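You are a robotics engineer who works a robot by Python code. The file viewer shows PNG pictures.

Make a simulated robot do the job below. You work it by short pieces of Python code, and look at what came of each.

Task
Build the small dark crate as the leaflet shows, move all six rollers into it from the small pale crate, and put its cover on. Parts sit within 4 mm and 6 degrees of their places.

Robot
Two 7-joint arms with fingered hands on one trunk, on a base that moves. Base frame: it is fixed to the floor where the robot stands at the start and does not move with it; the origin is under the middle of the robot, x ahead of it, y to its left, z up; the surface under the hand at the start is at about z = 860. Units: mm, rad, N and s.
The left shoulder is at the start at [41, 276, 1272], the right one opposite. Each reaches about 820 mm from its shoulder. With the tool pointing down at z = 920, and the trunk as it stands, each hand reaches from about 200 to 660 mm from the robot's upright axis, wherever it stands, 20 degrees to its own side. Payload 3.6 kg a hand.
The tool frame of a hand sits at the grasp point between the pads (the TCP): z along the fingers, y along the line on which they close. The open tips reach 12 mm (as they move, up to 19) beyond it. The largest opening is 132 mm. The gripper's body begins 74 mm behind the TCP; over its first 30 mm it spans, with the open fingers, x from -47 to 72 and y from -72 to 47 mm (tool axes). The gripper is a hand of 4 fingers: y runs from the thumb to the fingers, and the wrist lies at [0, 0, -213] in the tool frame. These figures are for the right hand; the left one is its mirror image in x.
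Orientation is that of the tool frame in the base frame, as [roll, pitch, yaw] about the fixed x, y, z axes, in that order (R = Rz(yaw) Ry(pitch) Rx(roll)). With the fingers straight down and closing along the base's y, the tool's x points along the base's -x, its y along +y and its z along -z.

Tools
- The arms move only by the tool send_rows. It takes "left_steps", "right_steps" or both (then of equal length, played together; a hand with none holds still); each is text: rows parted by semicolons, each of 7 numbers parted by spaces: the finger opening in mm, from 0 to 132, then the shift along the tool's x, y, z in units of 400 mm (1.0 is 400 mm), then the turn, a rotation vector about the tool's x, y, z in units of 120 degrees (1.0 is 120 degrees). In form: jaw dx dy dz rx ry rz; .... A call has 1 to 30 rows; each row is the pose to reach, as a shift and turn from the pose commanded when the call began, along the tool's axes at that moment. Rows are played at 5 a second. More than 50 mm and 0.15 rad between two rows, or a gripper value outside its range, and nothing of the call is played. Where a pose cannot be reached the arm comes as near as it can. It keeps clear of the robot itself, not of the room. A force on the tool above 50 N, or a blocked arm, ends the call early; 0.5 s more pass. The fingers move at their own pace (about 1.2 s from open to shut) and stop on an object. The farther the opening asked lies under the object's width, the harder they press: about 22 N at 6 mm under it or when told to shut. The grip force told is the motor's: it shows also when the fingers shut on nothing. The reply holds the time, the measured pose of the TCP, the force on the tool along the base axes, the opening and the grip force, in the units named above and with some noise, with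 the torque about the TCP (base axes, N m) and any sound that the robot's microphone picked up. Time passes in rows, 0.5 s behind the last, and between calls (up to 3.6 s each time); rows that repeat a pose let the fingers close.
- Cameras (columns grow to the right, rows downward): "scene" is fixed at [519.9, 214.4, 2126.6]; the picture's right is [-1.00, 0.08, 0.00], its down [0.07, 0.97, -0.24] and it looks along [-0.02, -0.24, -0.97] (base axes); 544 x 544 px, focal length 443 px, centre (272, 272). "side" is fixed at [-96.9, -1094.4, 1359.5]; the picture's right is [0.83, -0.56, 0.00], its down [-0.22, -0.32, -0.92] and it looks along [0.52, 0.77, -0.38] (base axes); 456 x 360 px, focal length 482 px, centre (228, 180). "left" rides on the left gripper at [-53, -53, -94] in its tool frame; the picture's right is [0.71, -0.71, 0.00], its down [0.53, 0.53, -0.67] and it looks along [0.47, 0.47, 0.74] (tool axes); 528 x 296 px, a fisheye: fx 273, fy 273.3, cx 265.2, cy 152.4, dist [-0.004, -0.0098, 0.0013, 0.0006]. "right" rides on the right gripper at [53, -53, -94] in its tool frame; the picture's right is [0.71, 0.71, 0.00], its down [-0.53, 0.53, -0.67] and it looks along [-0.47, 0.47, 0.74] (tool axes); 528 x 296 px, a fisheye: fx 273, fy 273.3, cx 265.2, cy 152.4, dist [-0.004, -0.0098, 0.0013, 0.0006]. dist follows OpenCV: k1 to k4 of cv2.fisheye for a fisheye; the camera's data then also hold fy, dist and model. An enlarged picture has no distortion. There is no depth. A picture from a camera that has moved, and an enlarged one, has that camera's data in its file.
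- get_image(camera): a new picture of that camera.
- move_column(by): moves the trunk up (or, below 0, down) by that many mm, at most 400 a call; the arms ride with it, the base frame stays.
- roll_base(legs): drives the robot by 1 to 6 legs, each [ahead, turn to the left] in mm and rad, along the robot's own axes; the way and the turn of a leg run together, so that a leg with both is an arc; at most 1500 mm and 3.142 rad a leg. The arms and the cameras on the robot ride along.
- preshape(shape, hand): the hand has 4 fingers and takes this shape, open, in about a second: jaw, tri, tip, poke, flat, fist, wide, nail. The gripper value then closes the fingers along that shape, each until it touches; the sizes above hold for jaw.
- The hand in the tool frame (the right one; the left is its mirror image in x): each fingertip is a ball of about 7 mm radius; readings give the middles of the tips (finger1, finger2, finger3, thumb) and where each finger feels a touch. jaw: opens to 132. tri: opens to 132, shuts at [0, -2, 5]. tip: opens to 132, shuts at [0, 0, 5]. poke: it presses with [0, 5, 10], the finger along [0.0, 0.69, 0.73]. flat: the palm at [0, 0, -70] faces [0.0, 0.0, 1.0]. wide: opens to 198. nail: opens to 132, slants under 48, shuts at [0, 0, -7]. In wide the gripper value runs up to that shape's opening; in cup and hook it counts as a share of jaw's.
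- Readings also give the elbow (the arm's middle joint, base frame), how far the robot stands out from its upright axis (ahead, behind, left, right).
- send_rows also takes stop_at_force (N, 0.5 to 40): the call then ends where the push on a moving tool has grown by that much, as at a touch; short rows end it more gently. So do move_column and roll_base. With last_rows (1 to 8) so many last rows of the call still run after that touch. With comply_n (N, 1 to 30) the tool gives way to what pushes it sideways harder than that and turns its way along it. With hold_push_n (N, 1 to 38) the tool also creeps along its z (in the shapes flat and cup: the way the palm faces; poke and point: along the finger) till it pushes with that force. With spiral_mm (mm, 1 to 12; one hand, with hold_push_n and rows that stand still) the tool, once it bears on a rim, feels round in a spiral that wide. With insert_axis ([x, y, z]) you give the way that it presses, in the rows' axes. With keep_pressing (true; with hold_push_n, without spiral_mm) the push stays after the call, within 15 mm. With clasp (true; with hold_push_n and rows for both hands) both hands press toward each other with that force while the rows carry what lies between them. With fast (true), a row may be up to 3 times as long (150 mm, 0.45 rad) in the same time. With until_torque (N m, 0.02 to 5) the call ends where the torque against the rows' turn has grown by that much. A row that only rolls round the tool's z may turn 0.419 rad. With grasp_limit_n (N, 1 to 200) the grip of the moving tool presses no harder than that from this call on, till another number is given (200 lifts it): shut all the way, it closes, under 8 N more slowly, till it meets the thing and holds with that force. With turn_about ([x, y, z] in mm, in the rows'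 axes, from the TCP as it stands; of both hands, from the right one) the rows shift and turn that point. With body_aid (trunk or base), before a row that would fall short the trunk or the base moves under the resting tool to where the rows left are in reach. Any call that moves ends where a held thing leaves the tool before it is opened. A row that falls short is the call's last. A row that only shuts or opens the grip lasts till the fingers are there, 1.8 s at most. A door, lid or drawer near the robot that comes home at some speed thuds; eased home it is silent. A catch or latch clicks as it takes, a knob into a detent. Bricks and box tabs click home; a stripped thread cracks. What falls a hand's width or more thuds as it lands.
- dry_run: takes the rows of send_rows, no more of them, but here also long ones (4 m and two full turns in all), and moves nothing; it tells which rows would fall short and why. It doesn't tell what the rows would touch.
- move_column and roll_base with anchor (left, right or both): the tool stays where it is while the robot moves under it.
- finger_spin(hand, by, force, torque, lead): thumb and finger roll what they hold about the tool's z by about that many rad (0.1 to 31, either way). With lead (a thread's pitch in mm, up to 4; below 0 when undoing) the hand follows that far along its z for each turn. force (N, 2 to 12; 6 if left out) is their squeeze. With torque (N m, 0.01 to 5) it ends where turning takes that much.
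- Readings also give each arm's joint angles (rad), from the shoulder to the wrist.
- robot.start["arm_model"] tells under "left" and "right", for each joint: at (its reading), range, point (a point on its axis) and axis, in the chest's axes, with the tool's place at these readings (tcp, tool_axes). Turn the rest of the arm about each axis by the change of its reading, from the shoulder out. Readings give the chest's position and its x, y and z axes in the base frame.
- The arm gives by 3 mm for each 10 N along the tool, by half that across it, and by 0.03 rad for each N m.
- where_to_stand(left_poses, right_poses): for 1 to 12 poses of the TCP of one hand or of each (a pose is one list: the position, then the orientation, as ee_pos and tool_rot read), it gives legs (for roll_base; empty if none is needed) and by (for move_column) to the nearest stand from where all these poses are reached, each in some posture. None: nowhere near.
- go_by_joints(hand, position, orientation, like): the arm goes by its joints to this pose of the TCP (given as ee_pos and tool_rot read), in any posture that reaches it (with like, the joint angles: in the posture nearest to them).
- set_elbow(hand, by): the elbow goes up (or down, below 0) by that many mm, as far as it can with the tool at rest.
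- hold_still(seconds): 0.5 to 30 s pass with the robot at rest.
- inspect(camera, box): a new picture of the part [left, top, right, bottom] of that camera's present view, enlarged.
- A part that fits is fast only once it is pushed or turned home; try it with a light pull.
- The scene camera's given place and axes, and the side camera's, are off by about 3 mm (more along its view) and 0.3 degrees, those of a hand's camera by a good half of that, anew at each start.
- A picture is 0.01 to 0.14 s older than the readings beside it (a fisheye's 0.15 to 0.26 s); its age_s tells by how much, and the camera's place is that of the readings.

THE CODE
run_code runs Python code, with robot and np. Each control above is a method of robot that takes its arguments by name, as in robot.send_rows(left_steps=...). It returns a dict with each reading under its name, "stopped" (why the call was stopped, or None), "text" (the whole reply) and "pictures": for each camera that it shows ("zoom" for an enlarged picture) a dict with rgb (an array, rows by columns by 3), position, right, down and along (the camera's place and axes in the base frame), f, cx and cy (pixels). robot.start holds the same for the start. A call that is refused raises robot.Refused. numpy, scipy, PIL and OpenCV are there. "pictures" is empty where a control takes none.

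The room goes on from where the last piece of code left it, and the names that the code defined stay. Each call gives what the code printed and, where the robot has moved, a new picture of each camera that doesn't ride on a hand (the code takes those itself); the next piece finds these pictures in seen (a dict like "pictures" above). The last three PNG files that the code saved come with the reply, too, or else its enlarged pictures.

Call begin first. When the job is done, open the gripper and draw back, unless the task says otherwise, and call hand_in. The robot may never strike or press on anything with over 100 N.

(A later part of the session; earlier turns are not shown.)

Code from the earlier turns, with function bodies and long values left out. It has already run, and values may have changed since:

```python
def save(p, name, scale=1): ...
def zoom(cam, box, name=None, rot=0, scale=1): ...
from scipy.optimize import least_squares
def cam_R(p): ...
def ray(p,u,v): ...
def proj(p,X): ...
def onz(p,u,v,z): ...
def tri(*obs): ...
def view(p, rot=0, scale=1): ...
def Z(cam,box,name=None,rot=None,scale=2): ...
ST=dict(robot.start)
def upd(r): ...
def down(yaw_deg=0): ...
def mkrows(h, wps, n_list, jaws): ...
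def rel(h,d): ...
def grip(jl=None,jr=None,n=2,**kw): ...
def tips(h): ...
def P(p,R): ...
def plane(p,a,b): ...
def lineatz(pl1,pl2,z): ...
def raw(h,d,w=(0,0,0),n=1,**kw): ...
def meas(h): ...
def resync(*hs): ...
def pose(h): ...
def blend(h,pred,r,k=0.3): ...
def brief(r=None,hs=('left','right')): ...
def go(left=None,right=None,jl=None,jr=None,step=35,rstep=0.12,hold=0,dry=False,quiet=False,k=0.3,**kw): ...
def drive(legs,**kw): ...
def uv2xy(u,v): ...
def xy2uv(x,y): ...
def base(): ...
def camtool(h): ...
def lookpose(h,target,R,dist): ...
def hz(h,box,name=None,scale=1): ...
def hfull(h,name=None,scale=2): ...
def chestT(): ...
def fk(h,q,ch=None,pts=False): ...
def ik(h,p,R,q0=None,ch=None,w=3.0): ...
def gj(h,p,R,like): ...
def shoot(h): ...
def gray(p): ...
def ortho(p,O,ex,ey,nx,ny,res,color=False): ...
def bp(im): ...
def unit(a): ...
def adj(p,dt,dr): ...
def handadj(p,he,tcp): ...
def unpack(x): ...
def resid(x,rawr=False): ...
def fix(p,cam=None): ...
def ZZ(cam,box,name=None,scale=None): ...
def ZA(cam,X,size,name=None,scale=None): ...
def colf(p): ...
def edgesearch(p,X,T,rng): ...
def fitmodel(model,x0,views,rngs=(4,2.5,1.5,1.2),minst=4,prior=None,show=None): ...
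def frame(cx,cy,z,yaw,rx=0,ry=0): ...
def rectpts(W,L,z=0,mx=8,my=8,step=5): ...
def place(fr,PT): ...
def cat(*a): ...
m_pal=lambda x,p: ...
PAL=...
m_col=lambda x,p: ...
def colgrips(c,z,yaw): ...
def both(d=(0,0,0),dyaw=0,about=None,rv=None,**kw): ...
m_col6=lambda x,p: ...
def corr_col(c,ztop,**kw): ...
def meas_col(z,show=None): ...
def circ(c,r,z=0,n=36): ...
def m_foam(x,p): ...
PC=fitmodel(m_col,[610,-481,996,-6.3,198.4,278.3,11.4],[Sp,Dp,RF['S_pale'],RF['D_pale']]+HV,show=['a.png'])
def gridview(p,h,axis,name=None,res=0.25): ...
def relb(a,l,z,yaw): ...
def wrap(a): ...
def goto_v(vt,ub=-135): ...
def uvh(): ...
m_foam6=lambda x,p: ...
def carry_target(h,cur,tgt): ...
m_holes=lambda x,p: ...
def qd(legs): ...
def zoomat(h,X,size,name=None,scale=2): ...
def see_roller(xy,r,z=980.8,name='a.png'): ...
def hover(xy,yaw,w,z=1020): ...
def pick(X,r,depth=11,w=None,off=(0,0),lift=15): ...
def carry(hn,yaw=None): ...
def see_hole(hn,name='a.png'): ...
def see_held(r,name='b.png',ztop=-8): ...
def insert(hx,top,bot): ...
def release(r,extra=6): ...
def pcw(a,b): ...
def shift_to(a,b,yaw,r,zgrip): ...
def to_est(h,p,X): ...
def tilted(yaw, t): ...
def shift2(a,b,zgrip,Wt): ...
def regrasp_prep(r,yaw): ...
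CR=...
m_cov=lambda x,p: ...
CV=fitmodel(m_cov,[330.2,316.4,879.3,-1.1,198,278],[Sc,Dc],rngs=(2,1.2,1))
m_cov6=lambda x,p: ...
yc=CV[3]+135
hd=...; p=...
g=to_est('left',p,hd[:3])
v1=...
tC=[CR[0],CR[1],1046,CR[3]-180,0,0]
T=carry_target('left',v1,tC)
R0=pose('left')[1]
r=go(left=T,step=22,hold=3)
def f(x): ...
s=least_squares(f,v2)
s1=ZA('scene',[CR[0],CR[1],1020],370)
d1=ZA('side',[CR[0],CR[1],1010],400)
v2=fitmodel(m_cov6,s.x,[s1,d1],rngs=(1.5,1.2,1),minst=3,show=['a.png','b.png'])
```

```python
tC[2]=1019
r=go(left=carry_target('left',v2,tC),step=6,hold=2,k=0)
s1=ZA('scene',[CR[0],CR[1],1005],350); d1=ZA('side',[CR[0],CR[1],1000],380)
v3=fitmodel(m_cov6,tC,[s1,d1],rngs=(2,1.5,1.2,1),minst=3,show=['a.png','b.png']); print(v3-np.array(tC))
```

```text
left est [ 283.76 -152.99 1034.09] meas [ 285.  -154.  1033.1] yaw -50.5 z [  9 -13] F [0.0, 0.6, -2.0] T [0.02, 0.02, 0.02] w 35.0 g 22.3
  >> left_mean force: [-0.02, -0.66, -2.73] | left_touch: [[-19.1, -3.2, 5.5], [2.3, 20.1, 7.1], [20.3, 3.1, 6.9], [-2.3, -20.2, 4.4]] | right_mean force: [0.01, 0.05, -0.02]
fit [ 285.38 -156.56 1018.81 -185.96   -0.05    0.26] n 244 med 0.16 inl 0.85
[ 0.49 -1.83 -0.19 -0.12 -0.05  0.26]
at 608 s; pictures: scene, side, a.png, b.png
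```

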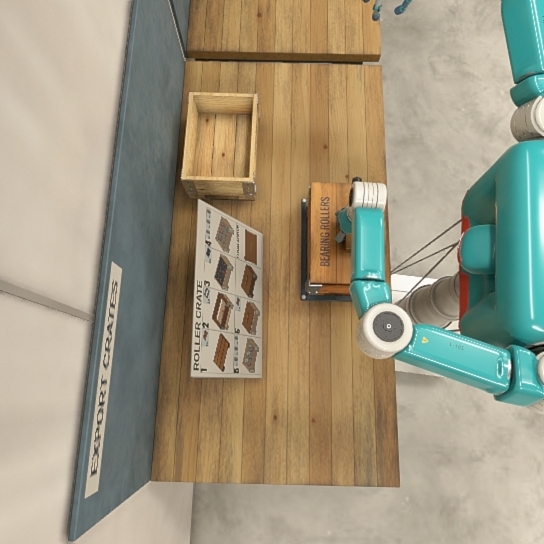

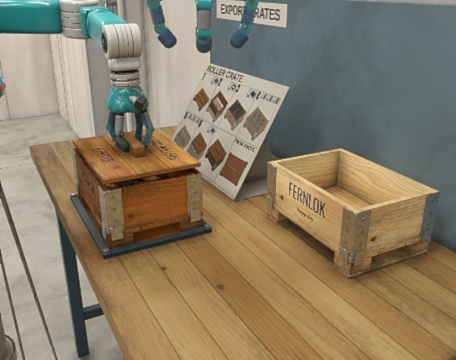

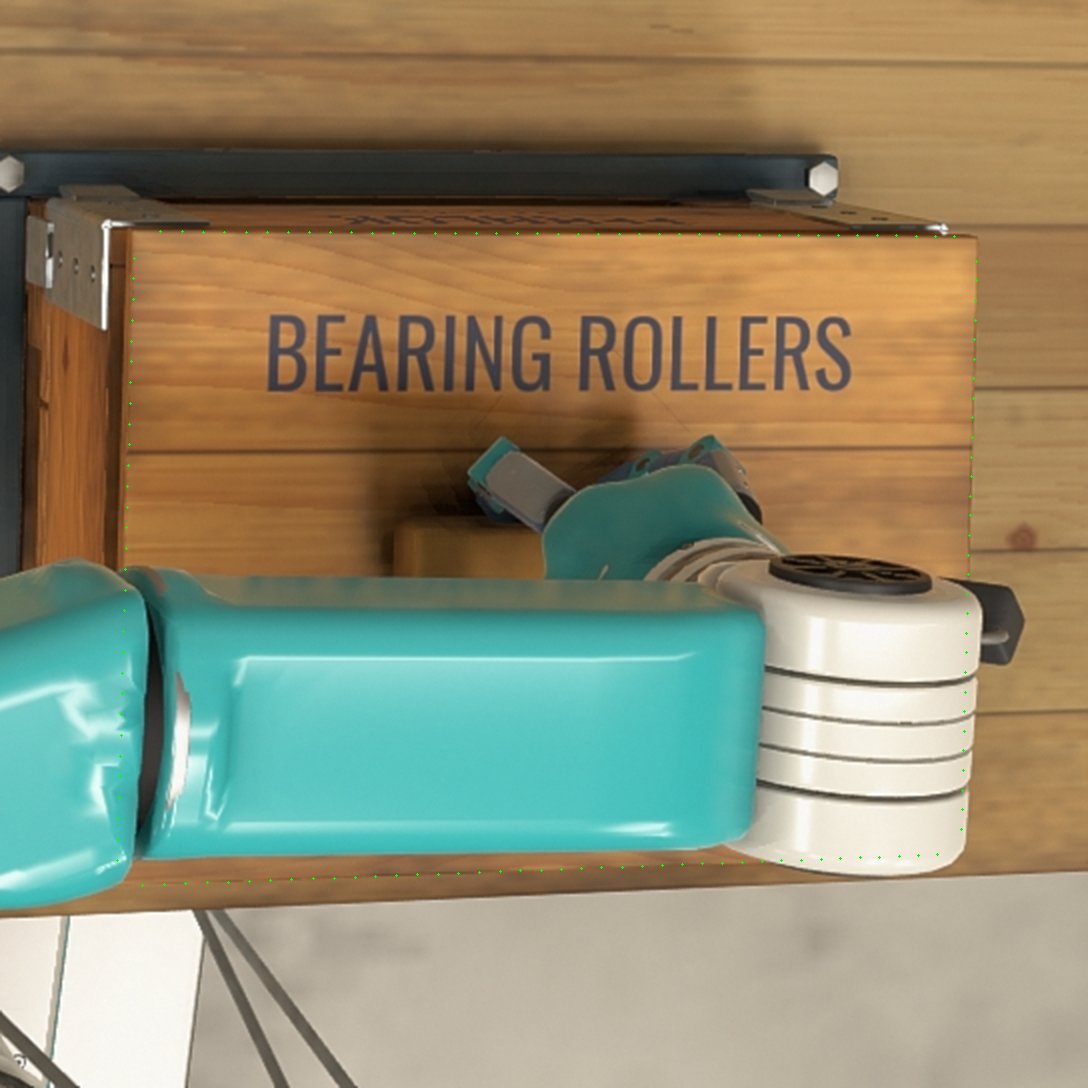

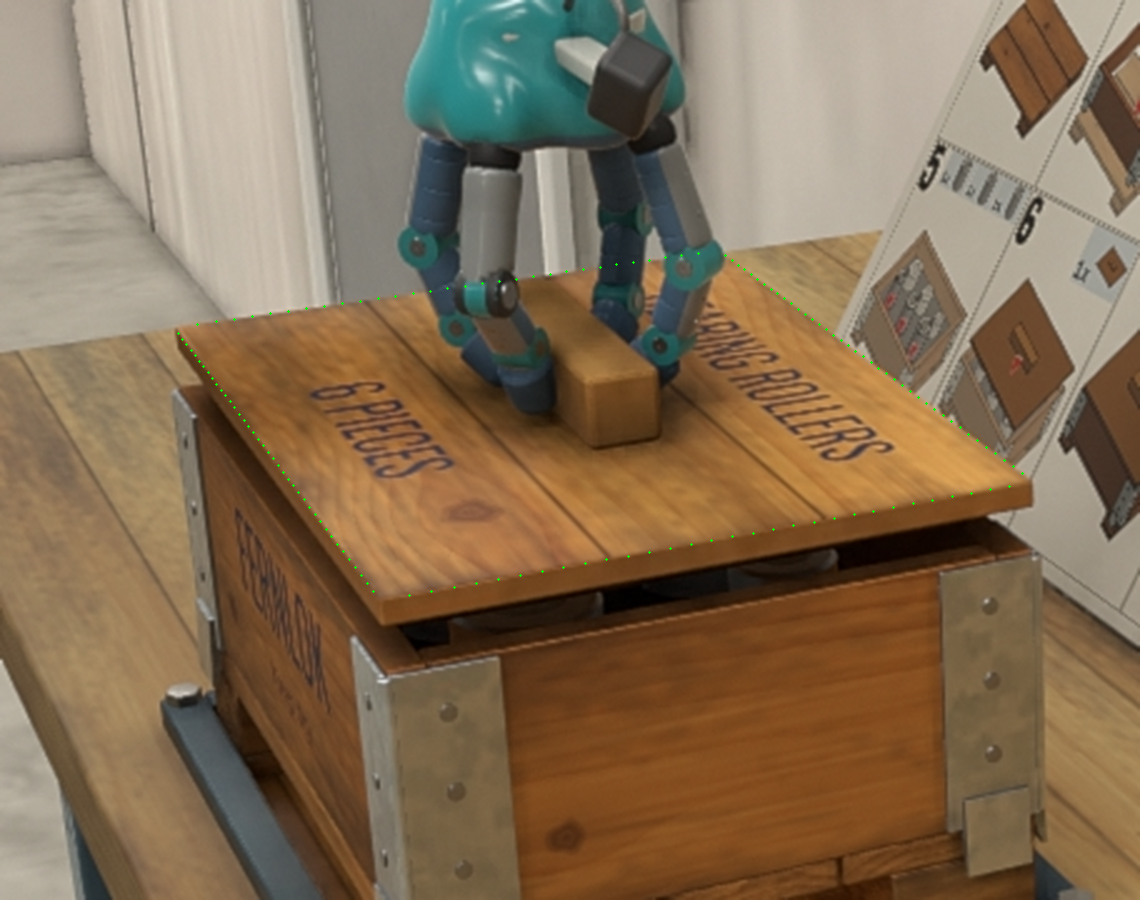

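```python
tC[2]=1016.5
r=go(left=carry_target('left',v3,tC),step=2,hold=2,k=0)
s1=ZA('scene',[CR[0],CR[1],1005],350); d1=ZA('side',[CR[0],CR[1],1000],380)
v4=fitmodel(m_cov6,tC,[s1,d1],rngs=(2,1.5,1.2,1),minst=3); print(v4-np.array(tC))
if np.hypot(*(v4[:2]-CR[:2]))<1.3:
    tC[2]=1000
    r=go(left=carry_target('left',v4,tC),step=1.2,k=0,stop_at_force=5)
    r=upd(robot.hold_still(seconds=0.5)); brief(r,('left',))
    tC[2]=meas('left')[0][2]-14.5
    s1=ZA('scene',[CR[0],CR[1],1005],350); d1=ZA('side',[CR[0],CR[1],1000],380)
    v5=fitmodel(m_cov6,tC,[s1,d1],rngs=(2,1.5,1.2,1),minst=3,show=['a.png','b.png']); print(v5-np.array(tC))
```

```text
left est [ 283.33 -151.16 1031.78] meas [ 282.9 -151.2 1029.9] yaw -50.6 z [ -2 -13] F [0.3, 0.2, -3.0] T [0.01, 0.01, 0.01] w 35.0 g 22.0
  >> left_mean force: [-0.03, -0.25, -3.07] | left_touch: [[-19.7, -2.6, 6.4], [2.8, 19.8, 7.5], [20.2, 3.1, 6.8], [-2.6, -20.4, 4.6]] | right_mean force: [-0.2, -0.05, 0.29]
fit [ 283.84 -154.43 1016.93 -185.9    -0.16   -0.26] n 244 med 0.19 inl 0.82
[-1.05  0.3   0.43 -0.06 -0.16 -0.26]
left est [ 284.  -152.5 1018.6] meas [ 284.  -152.5 1018.6] yaw -50.8 z [  4 -16] F [1.2, 0.0, 0.5] T [0.11, -0.07, 0.0] w 35.0 g 21.7
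STOPPED: stopped in row 14 (left hand): the force on the tool changed by as much as was asked; the commanded pose now lies on the row's line, as far along as the tool got
  >> left_touch: [[-20.0, -3.5, 5.7], [2.6, 20.8, 7.4], [20.5, 2.9, 6.6], [-1.5, -19.2, 4.2]] | stopped in row 14 (left hand): the force on the tool changed by as much as was asked; the commanded pose now lies on the row's line, as far along as the tool got
left est [ 284.  -152.5 1018.6] meas [ 284.  -152.5 1018.6] yaw -50.9 z [  4 -16] F [0.1, -0.4, -0.8] T [0.11, -0.01, 0.02] w 35.0 g 22.6
  >> left_mean force: [0.41, 1.05, 0.16] | left_touch: [[-20.1, -3.9, 6.4], [3.2, 20.8, 7.1], [19.1, 2.0, 6.4], [-2.0, -20.0, 3.8]] | right_mean force: [-0.07, -0.18, -0.07]
fit [ 284.42 -154.43 1005.17 -186.01   -0.26    0.13] n 249 med 0.19 inl 0.80
[-0.47  0.3   1.07 -0.17 -0.26  0.13]
at 613 s; pictures: scene, side, a.png, b.png
```

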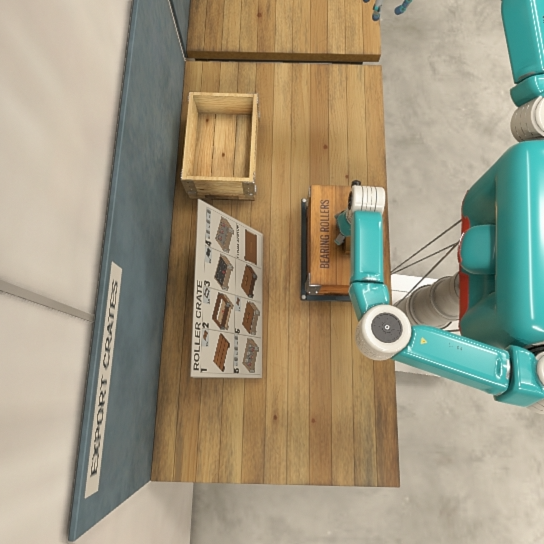

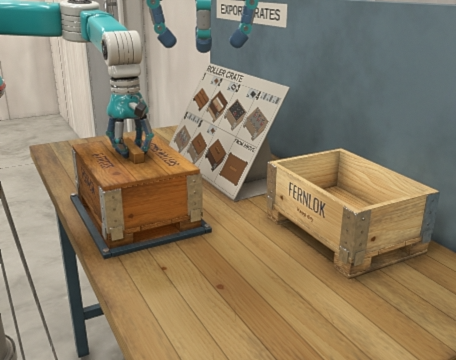

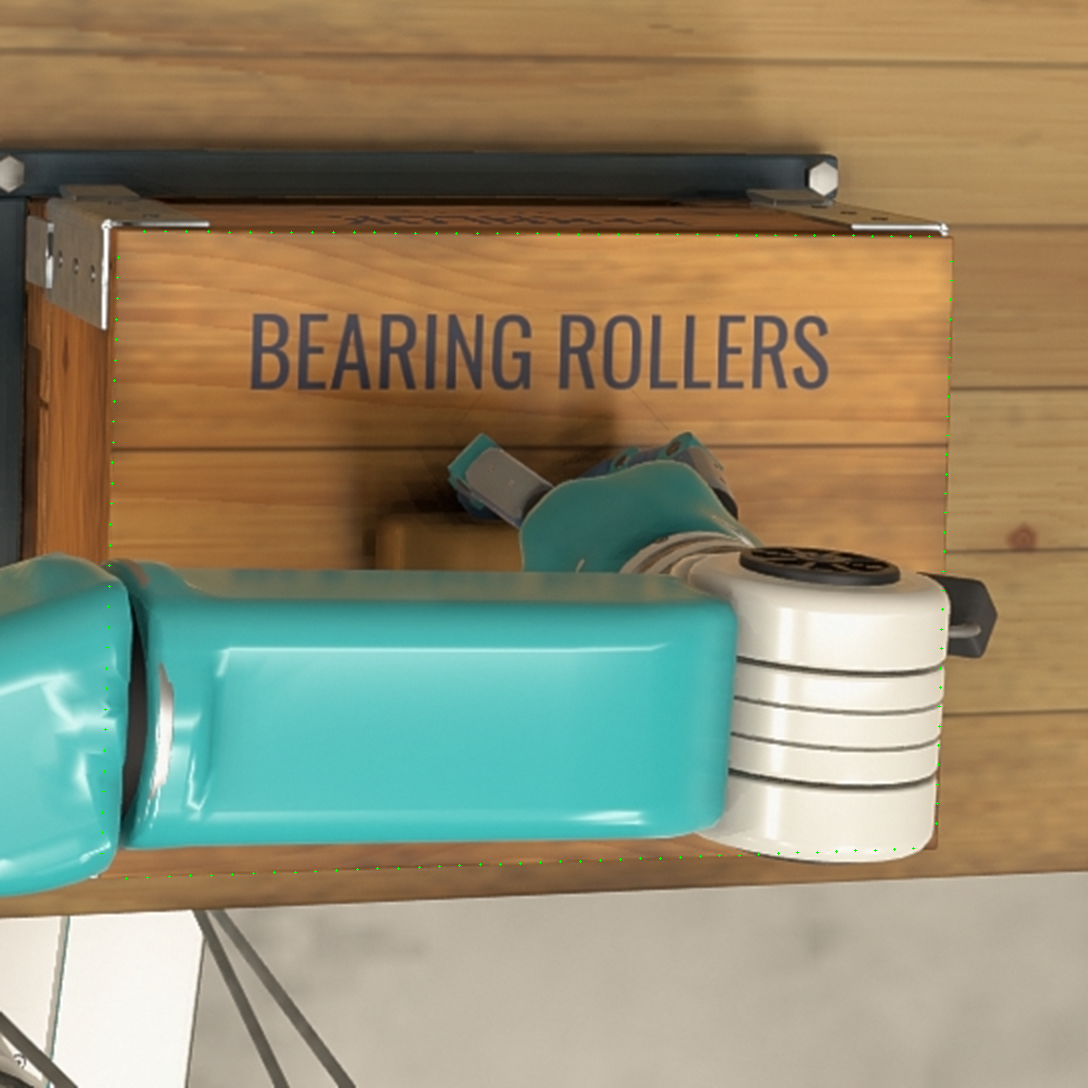

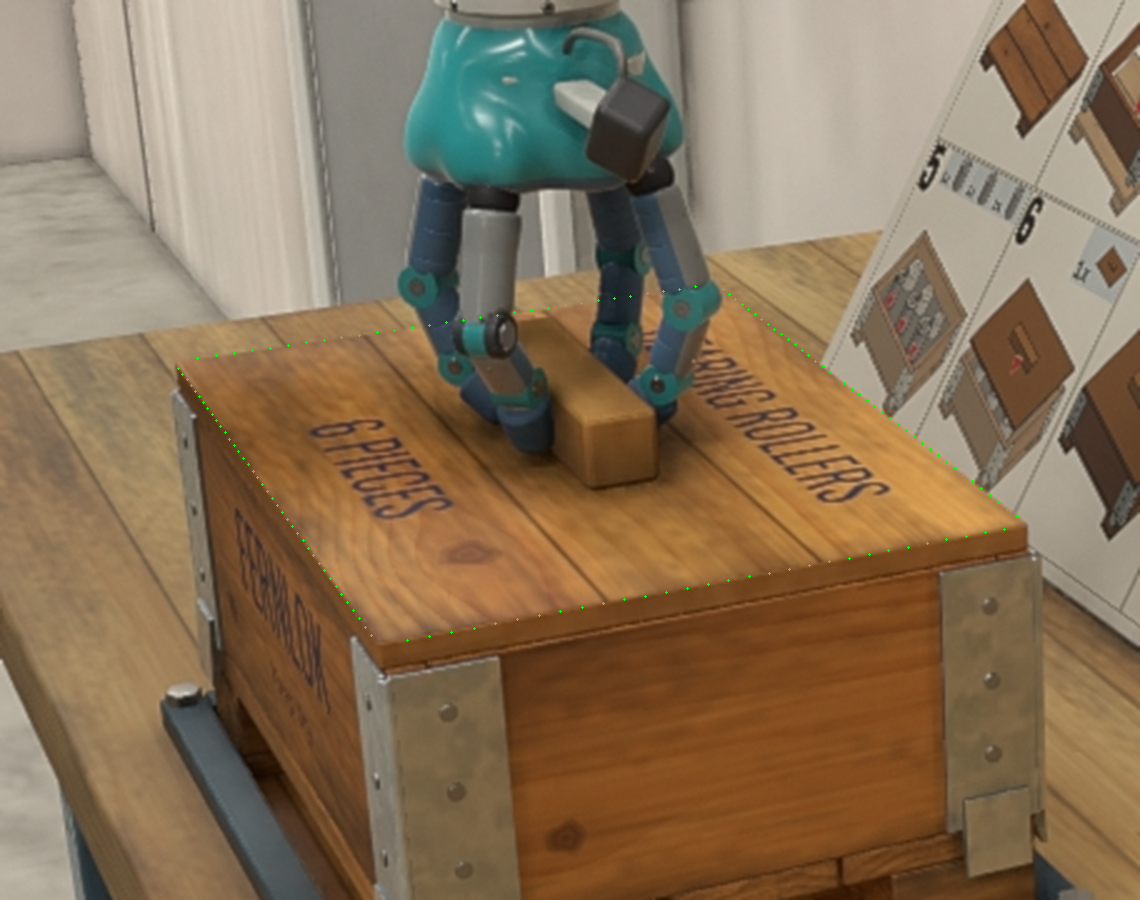

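```python
r=go(left=rel('left',(0,0,-3)),step=0.6,k=0,hold=3,stop_at_force=10)
F=ST['left_force'][2]
go(left=rel('left',(0,0,float(np.clip(F*0.3,0,3)))),step=1,k=0,hold=2)
grip(jl=62,n=4)
r=go(left=rel('left',(0,0,30)),step=5,stop_at_force=3)
if not r['stopped']:
    go(left=rel('left',(0,0,90)),step=25,quiet=True)
    go(left=([290,200,1200],down(0)),right=([180,-600,1300],down(150)),jl=100,jr=100)
    s1=ZA('scene',[CR[0],CR[1],990],370); d1=ZA('side',[CR[0],CR[1],970],380)
    v6=fitmodel(m_cov6,v5,[s1,d1],rngs=(1.5,1.2,1),minst=3); print('cover off pallet',v6[:2]-PAL[:2],v6[3]+180-PAL[3],'top',v6[2],'tilt',v6[4:])
    save(s1,'a.png'); save(d1,'b.png')
    Sp2=ZA('scene',[610,-480,975],330,'c.png'); Dp2=ZA('side',[610,-480,960],330)
    print('pale crate moved',(fitmodel(m_col,PC,[Sp2,Dp2],rngs=(2,1.2,1))-PC)[:4])
```

```text
left est [ 284.  -152.5 1015.6] meas [ 284.  -152.5 1018.5] yaw -50.6 z [  7 -17] F [0.2, 0.7, 7.2] T [0.11, -0.06, 0.04] w 35.1 g 22.0
  >> left_mean force: [0.87, 1.37, 6.38] | left_touch: [[-19.2, -2.3, 6.8], [3.3, 20.0, 7.5], [20.2, 3.3, 6.8], [-2.3, -19.3, 4.0]] | right_mean force: [0.13, 0.13, 0.24]
left est [ 284.   -152.5  1017.76] meas [ 284.  -152.5 1018.6] yaw -50.7 z [  7 -15] F [0.9, 0.0, 1.9] T [0.1, -0.04, 0.0] w 35.1 g 22.1
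  >> left_mean force: [0.68, 0.82, 2.33] | left_touch: [[-19.7, -3.5, 7.4], [3.3, 20.3, 7.2], [19.6, 3.0, 6.9], [-2.1, -19.6, 4.2]] | right_mean force: [-0.11, -0.04, 0.45]
left est [ 284.   -152.5  1017.76] meas [ 284.8 -151.6 1019. ] yaw -50.7 z [  5 -18] F [-0.6, -0.6, -0.2] T [0.0, 0.03, 0.0] w 63.1 g 0.0
  >> left_mean force: [0.28, 0.21, 0.22] | right_mean force: [0.31, 0.21, -0.02]
left est [ 284.33 -152.29 1047.56] meas [ 285.1 -151.8 1047.1] yaw -50.7 z [  5 -18] F [0.9, 0.1, 0.5] T [0.0, 0.01, 0.01] w 63.1 g 0.1
left est [ 289.79  200.09 1199.1 ] meas [ 289.3  200.3 1197. ] yaw 0.1 z [2 2] F [0.4, 0.0, -0.3] T [-0.01, -0.02, -0.01] w 99.8 g 0.1
right est [ 180.36 -600.36 1299.7 ] meas [ 181.2 -601.2 1299. ] yaw 149.7 z [-2  8] F [0.4, -0.5, -0.5] T [-0.04, 0.0, -0.03] w 97.6 g 0.1
fit [ 284.51 -154.35 1005.11 -186.04   -0.17    0.09] n 265 med 0.15 inl 0.86
cover off pallet [ 0.24 -0.01] -0.3116323285290754 top 1005.1120962123964 tilt [-0.17  0.09]
fit [ 609.38 -478.53  996.54   -6.45  197.92  277.69   10.66] n 523 med 0.09 inl 0.94
pale crate moved [ 0.12  0.09 -0.04 -0.01]
at 625 s; pictures: scene, side, a.png, b.png, c.png
```

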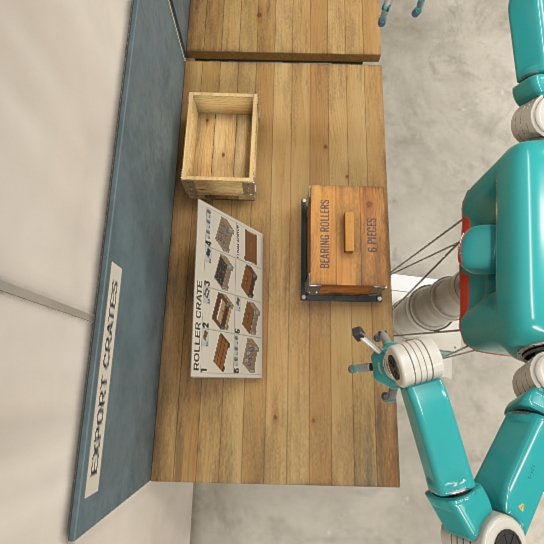

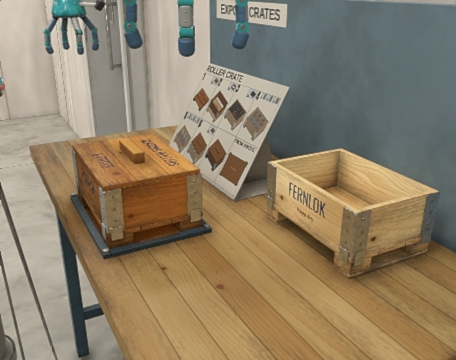

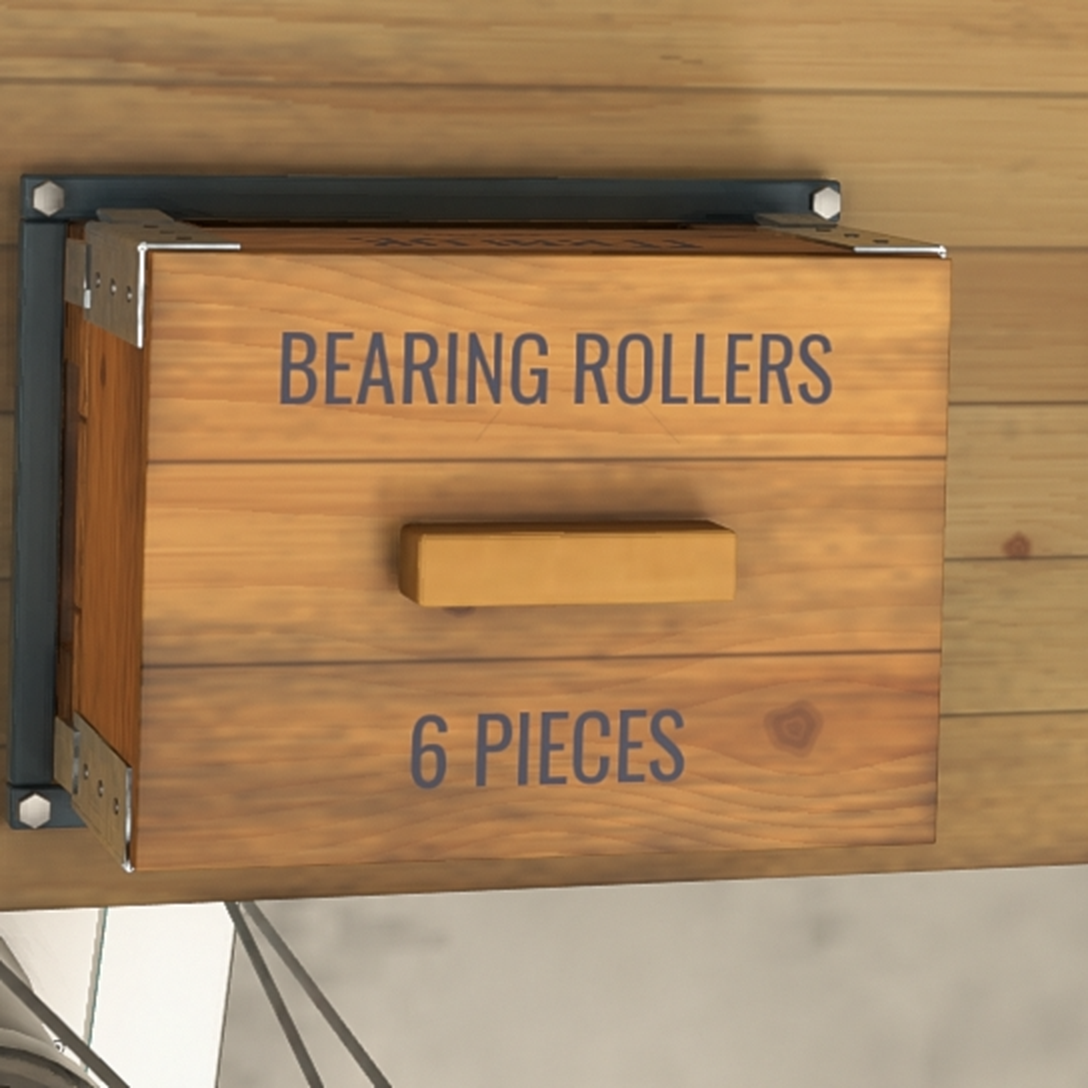

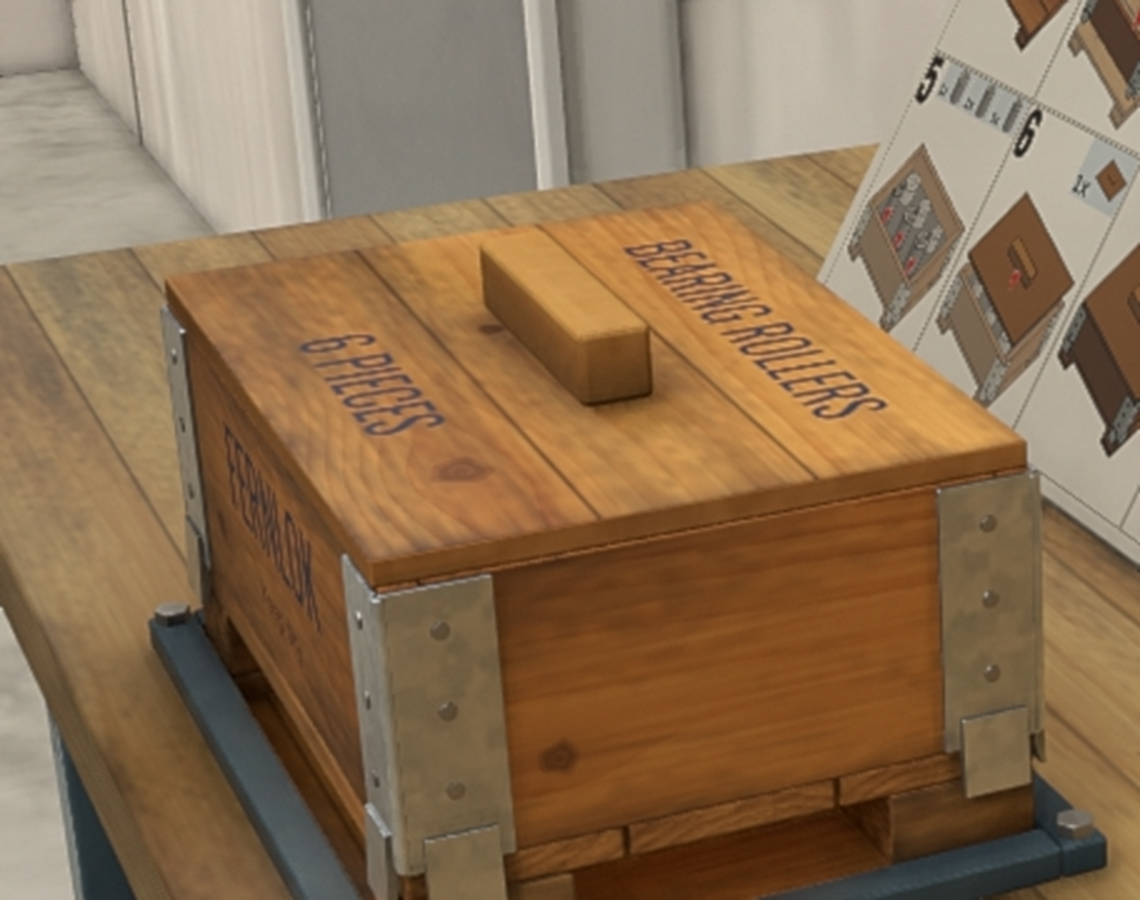

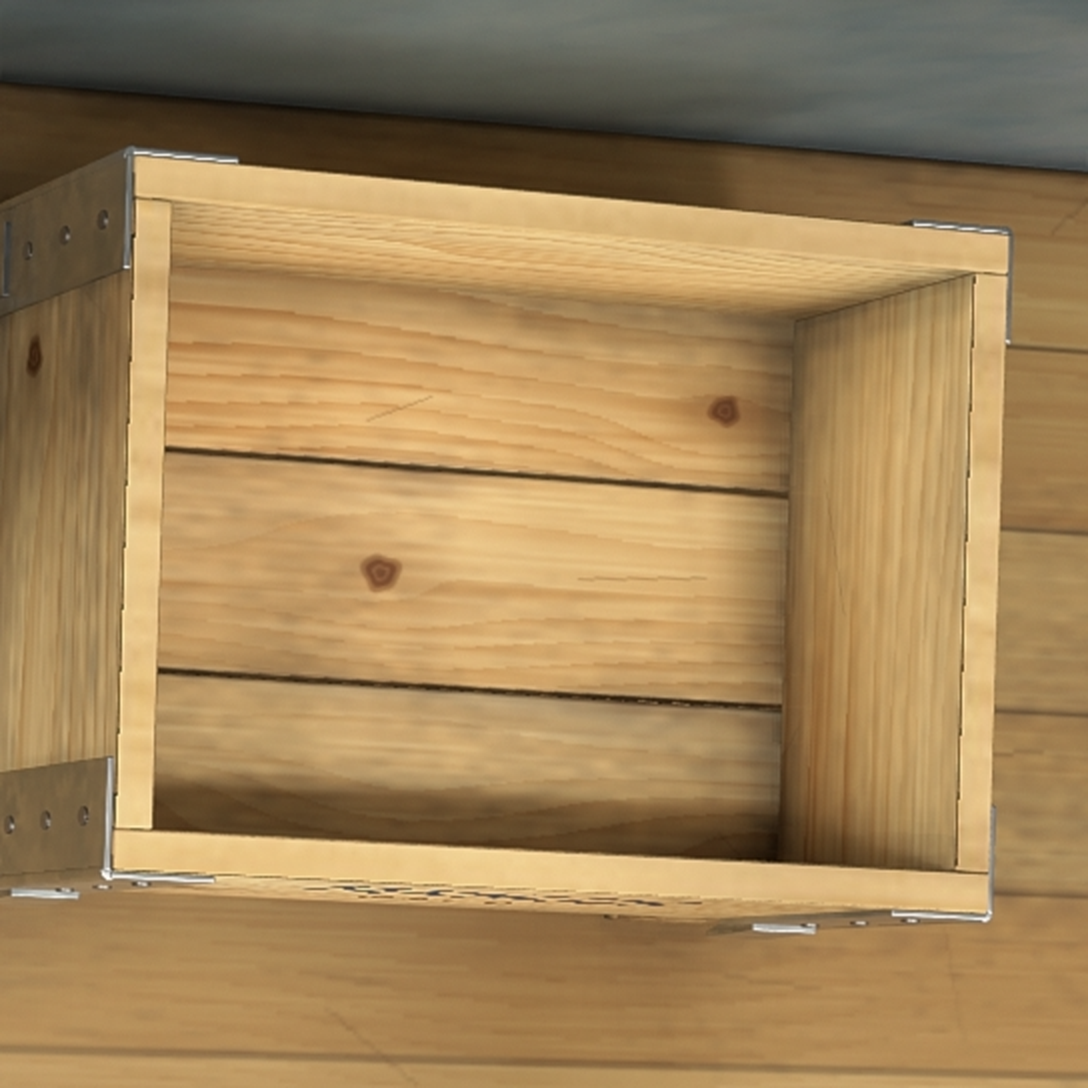

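Request:
hand_in()

```text
Handed in.
```

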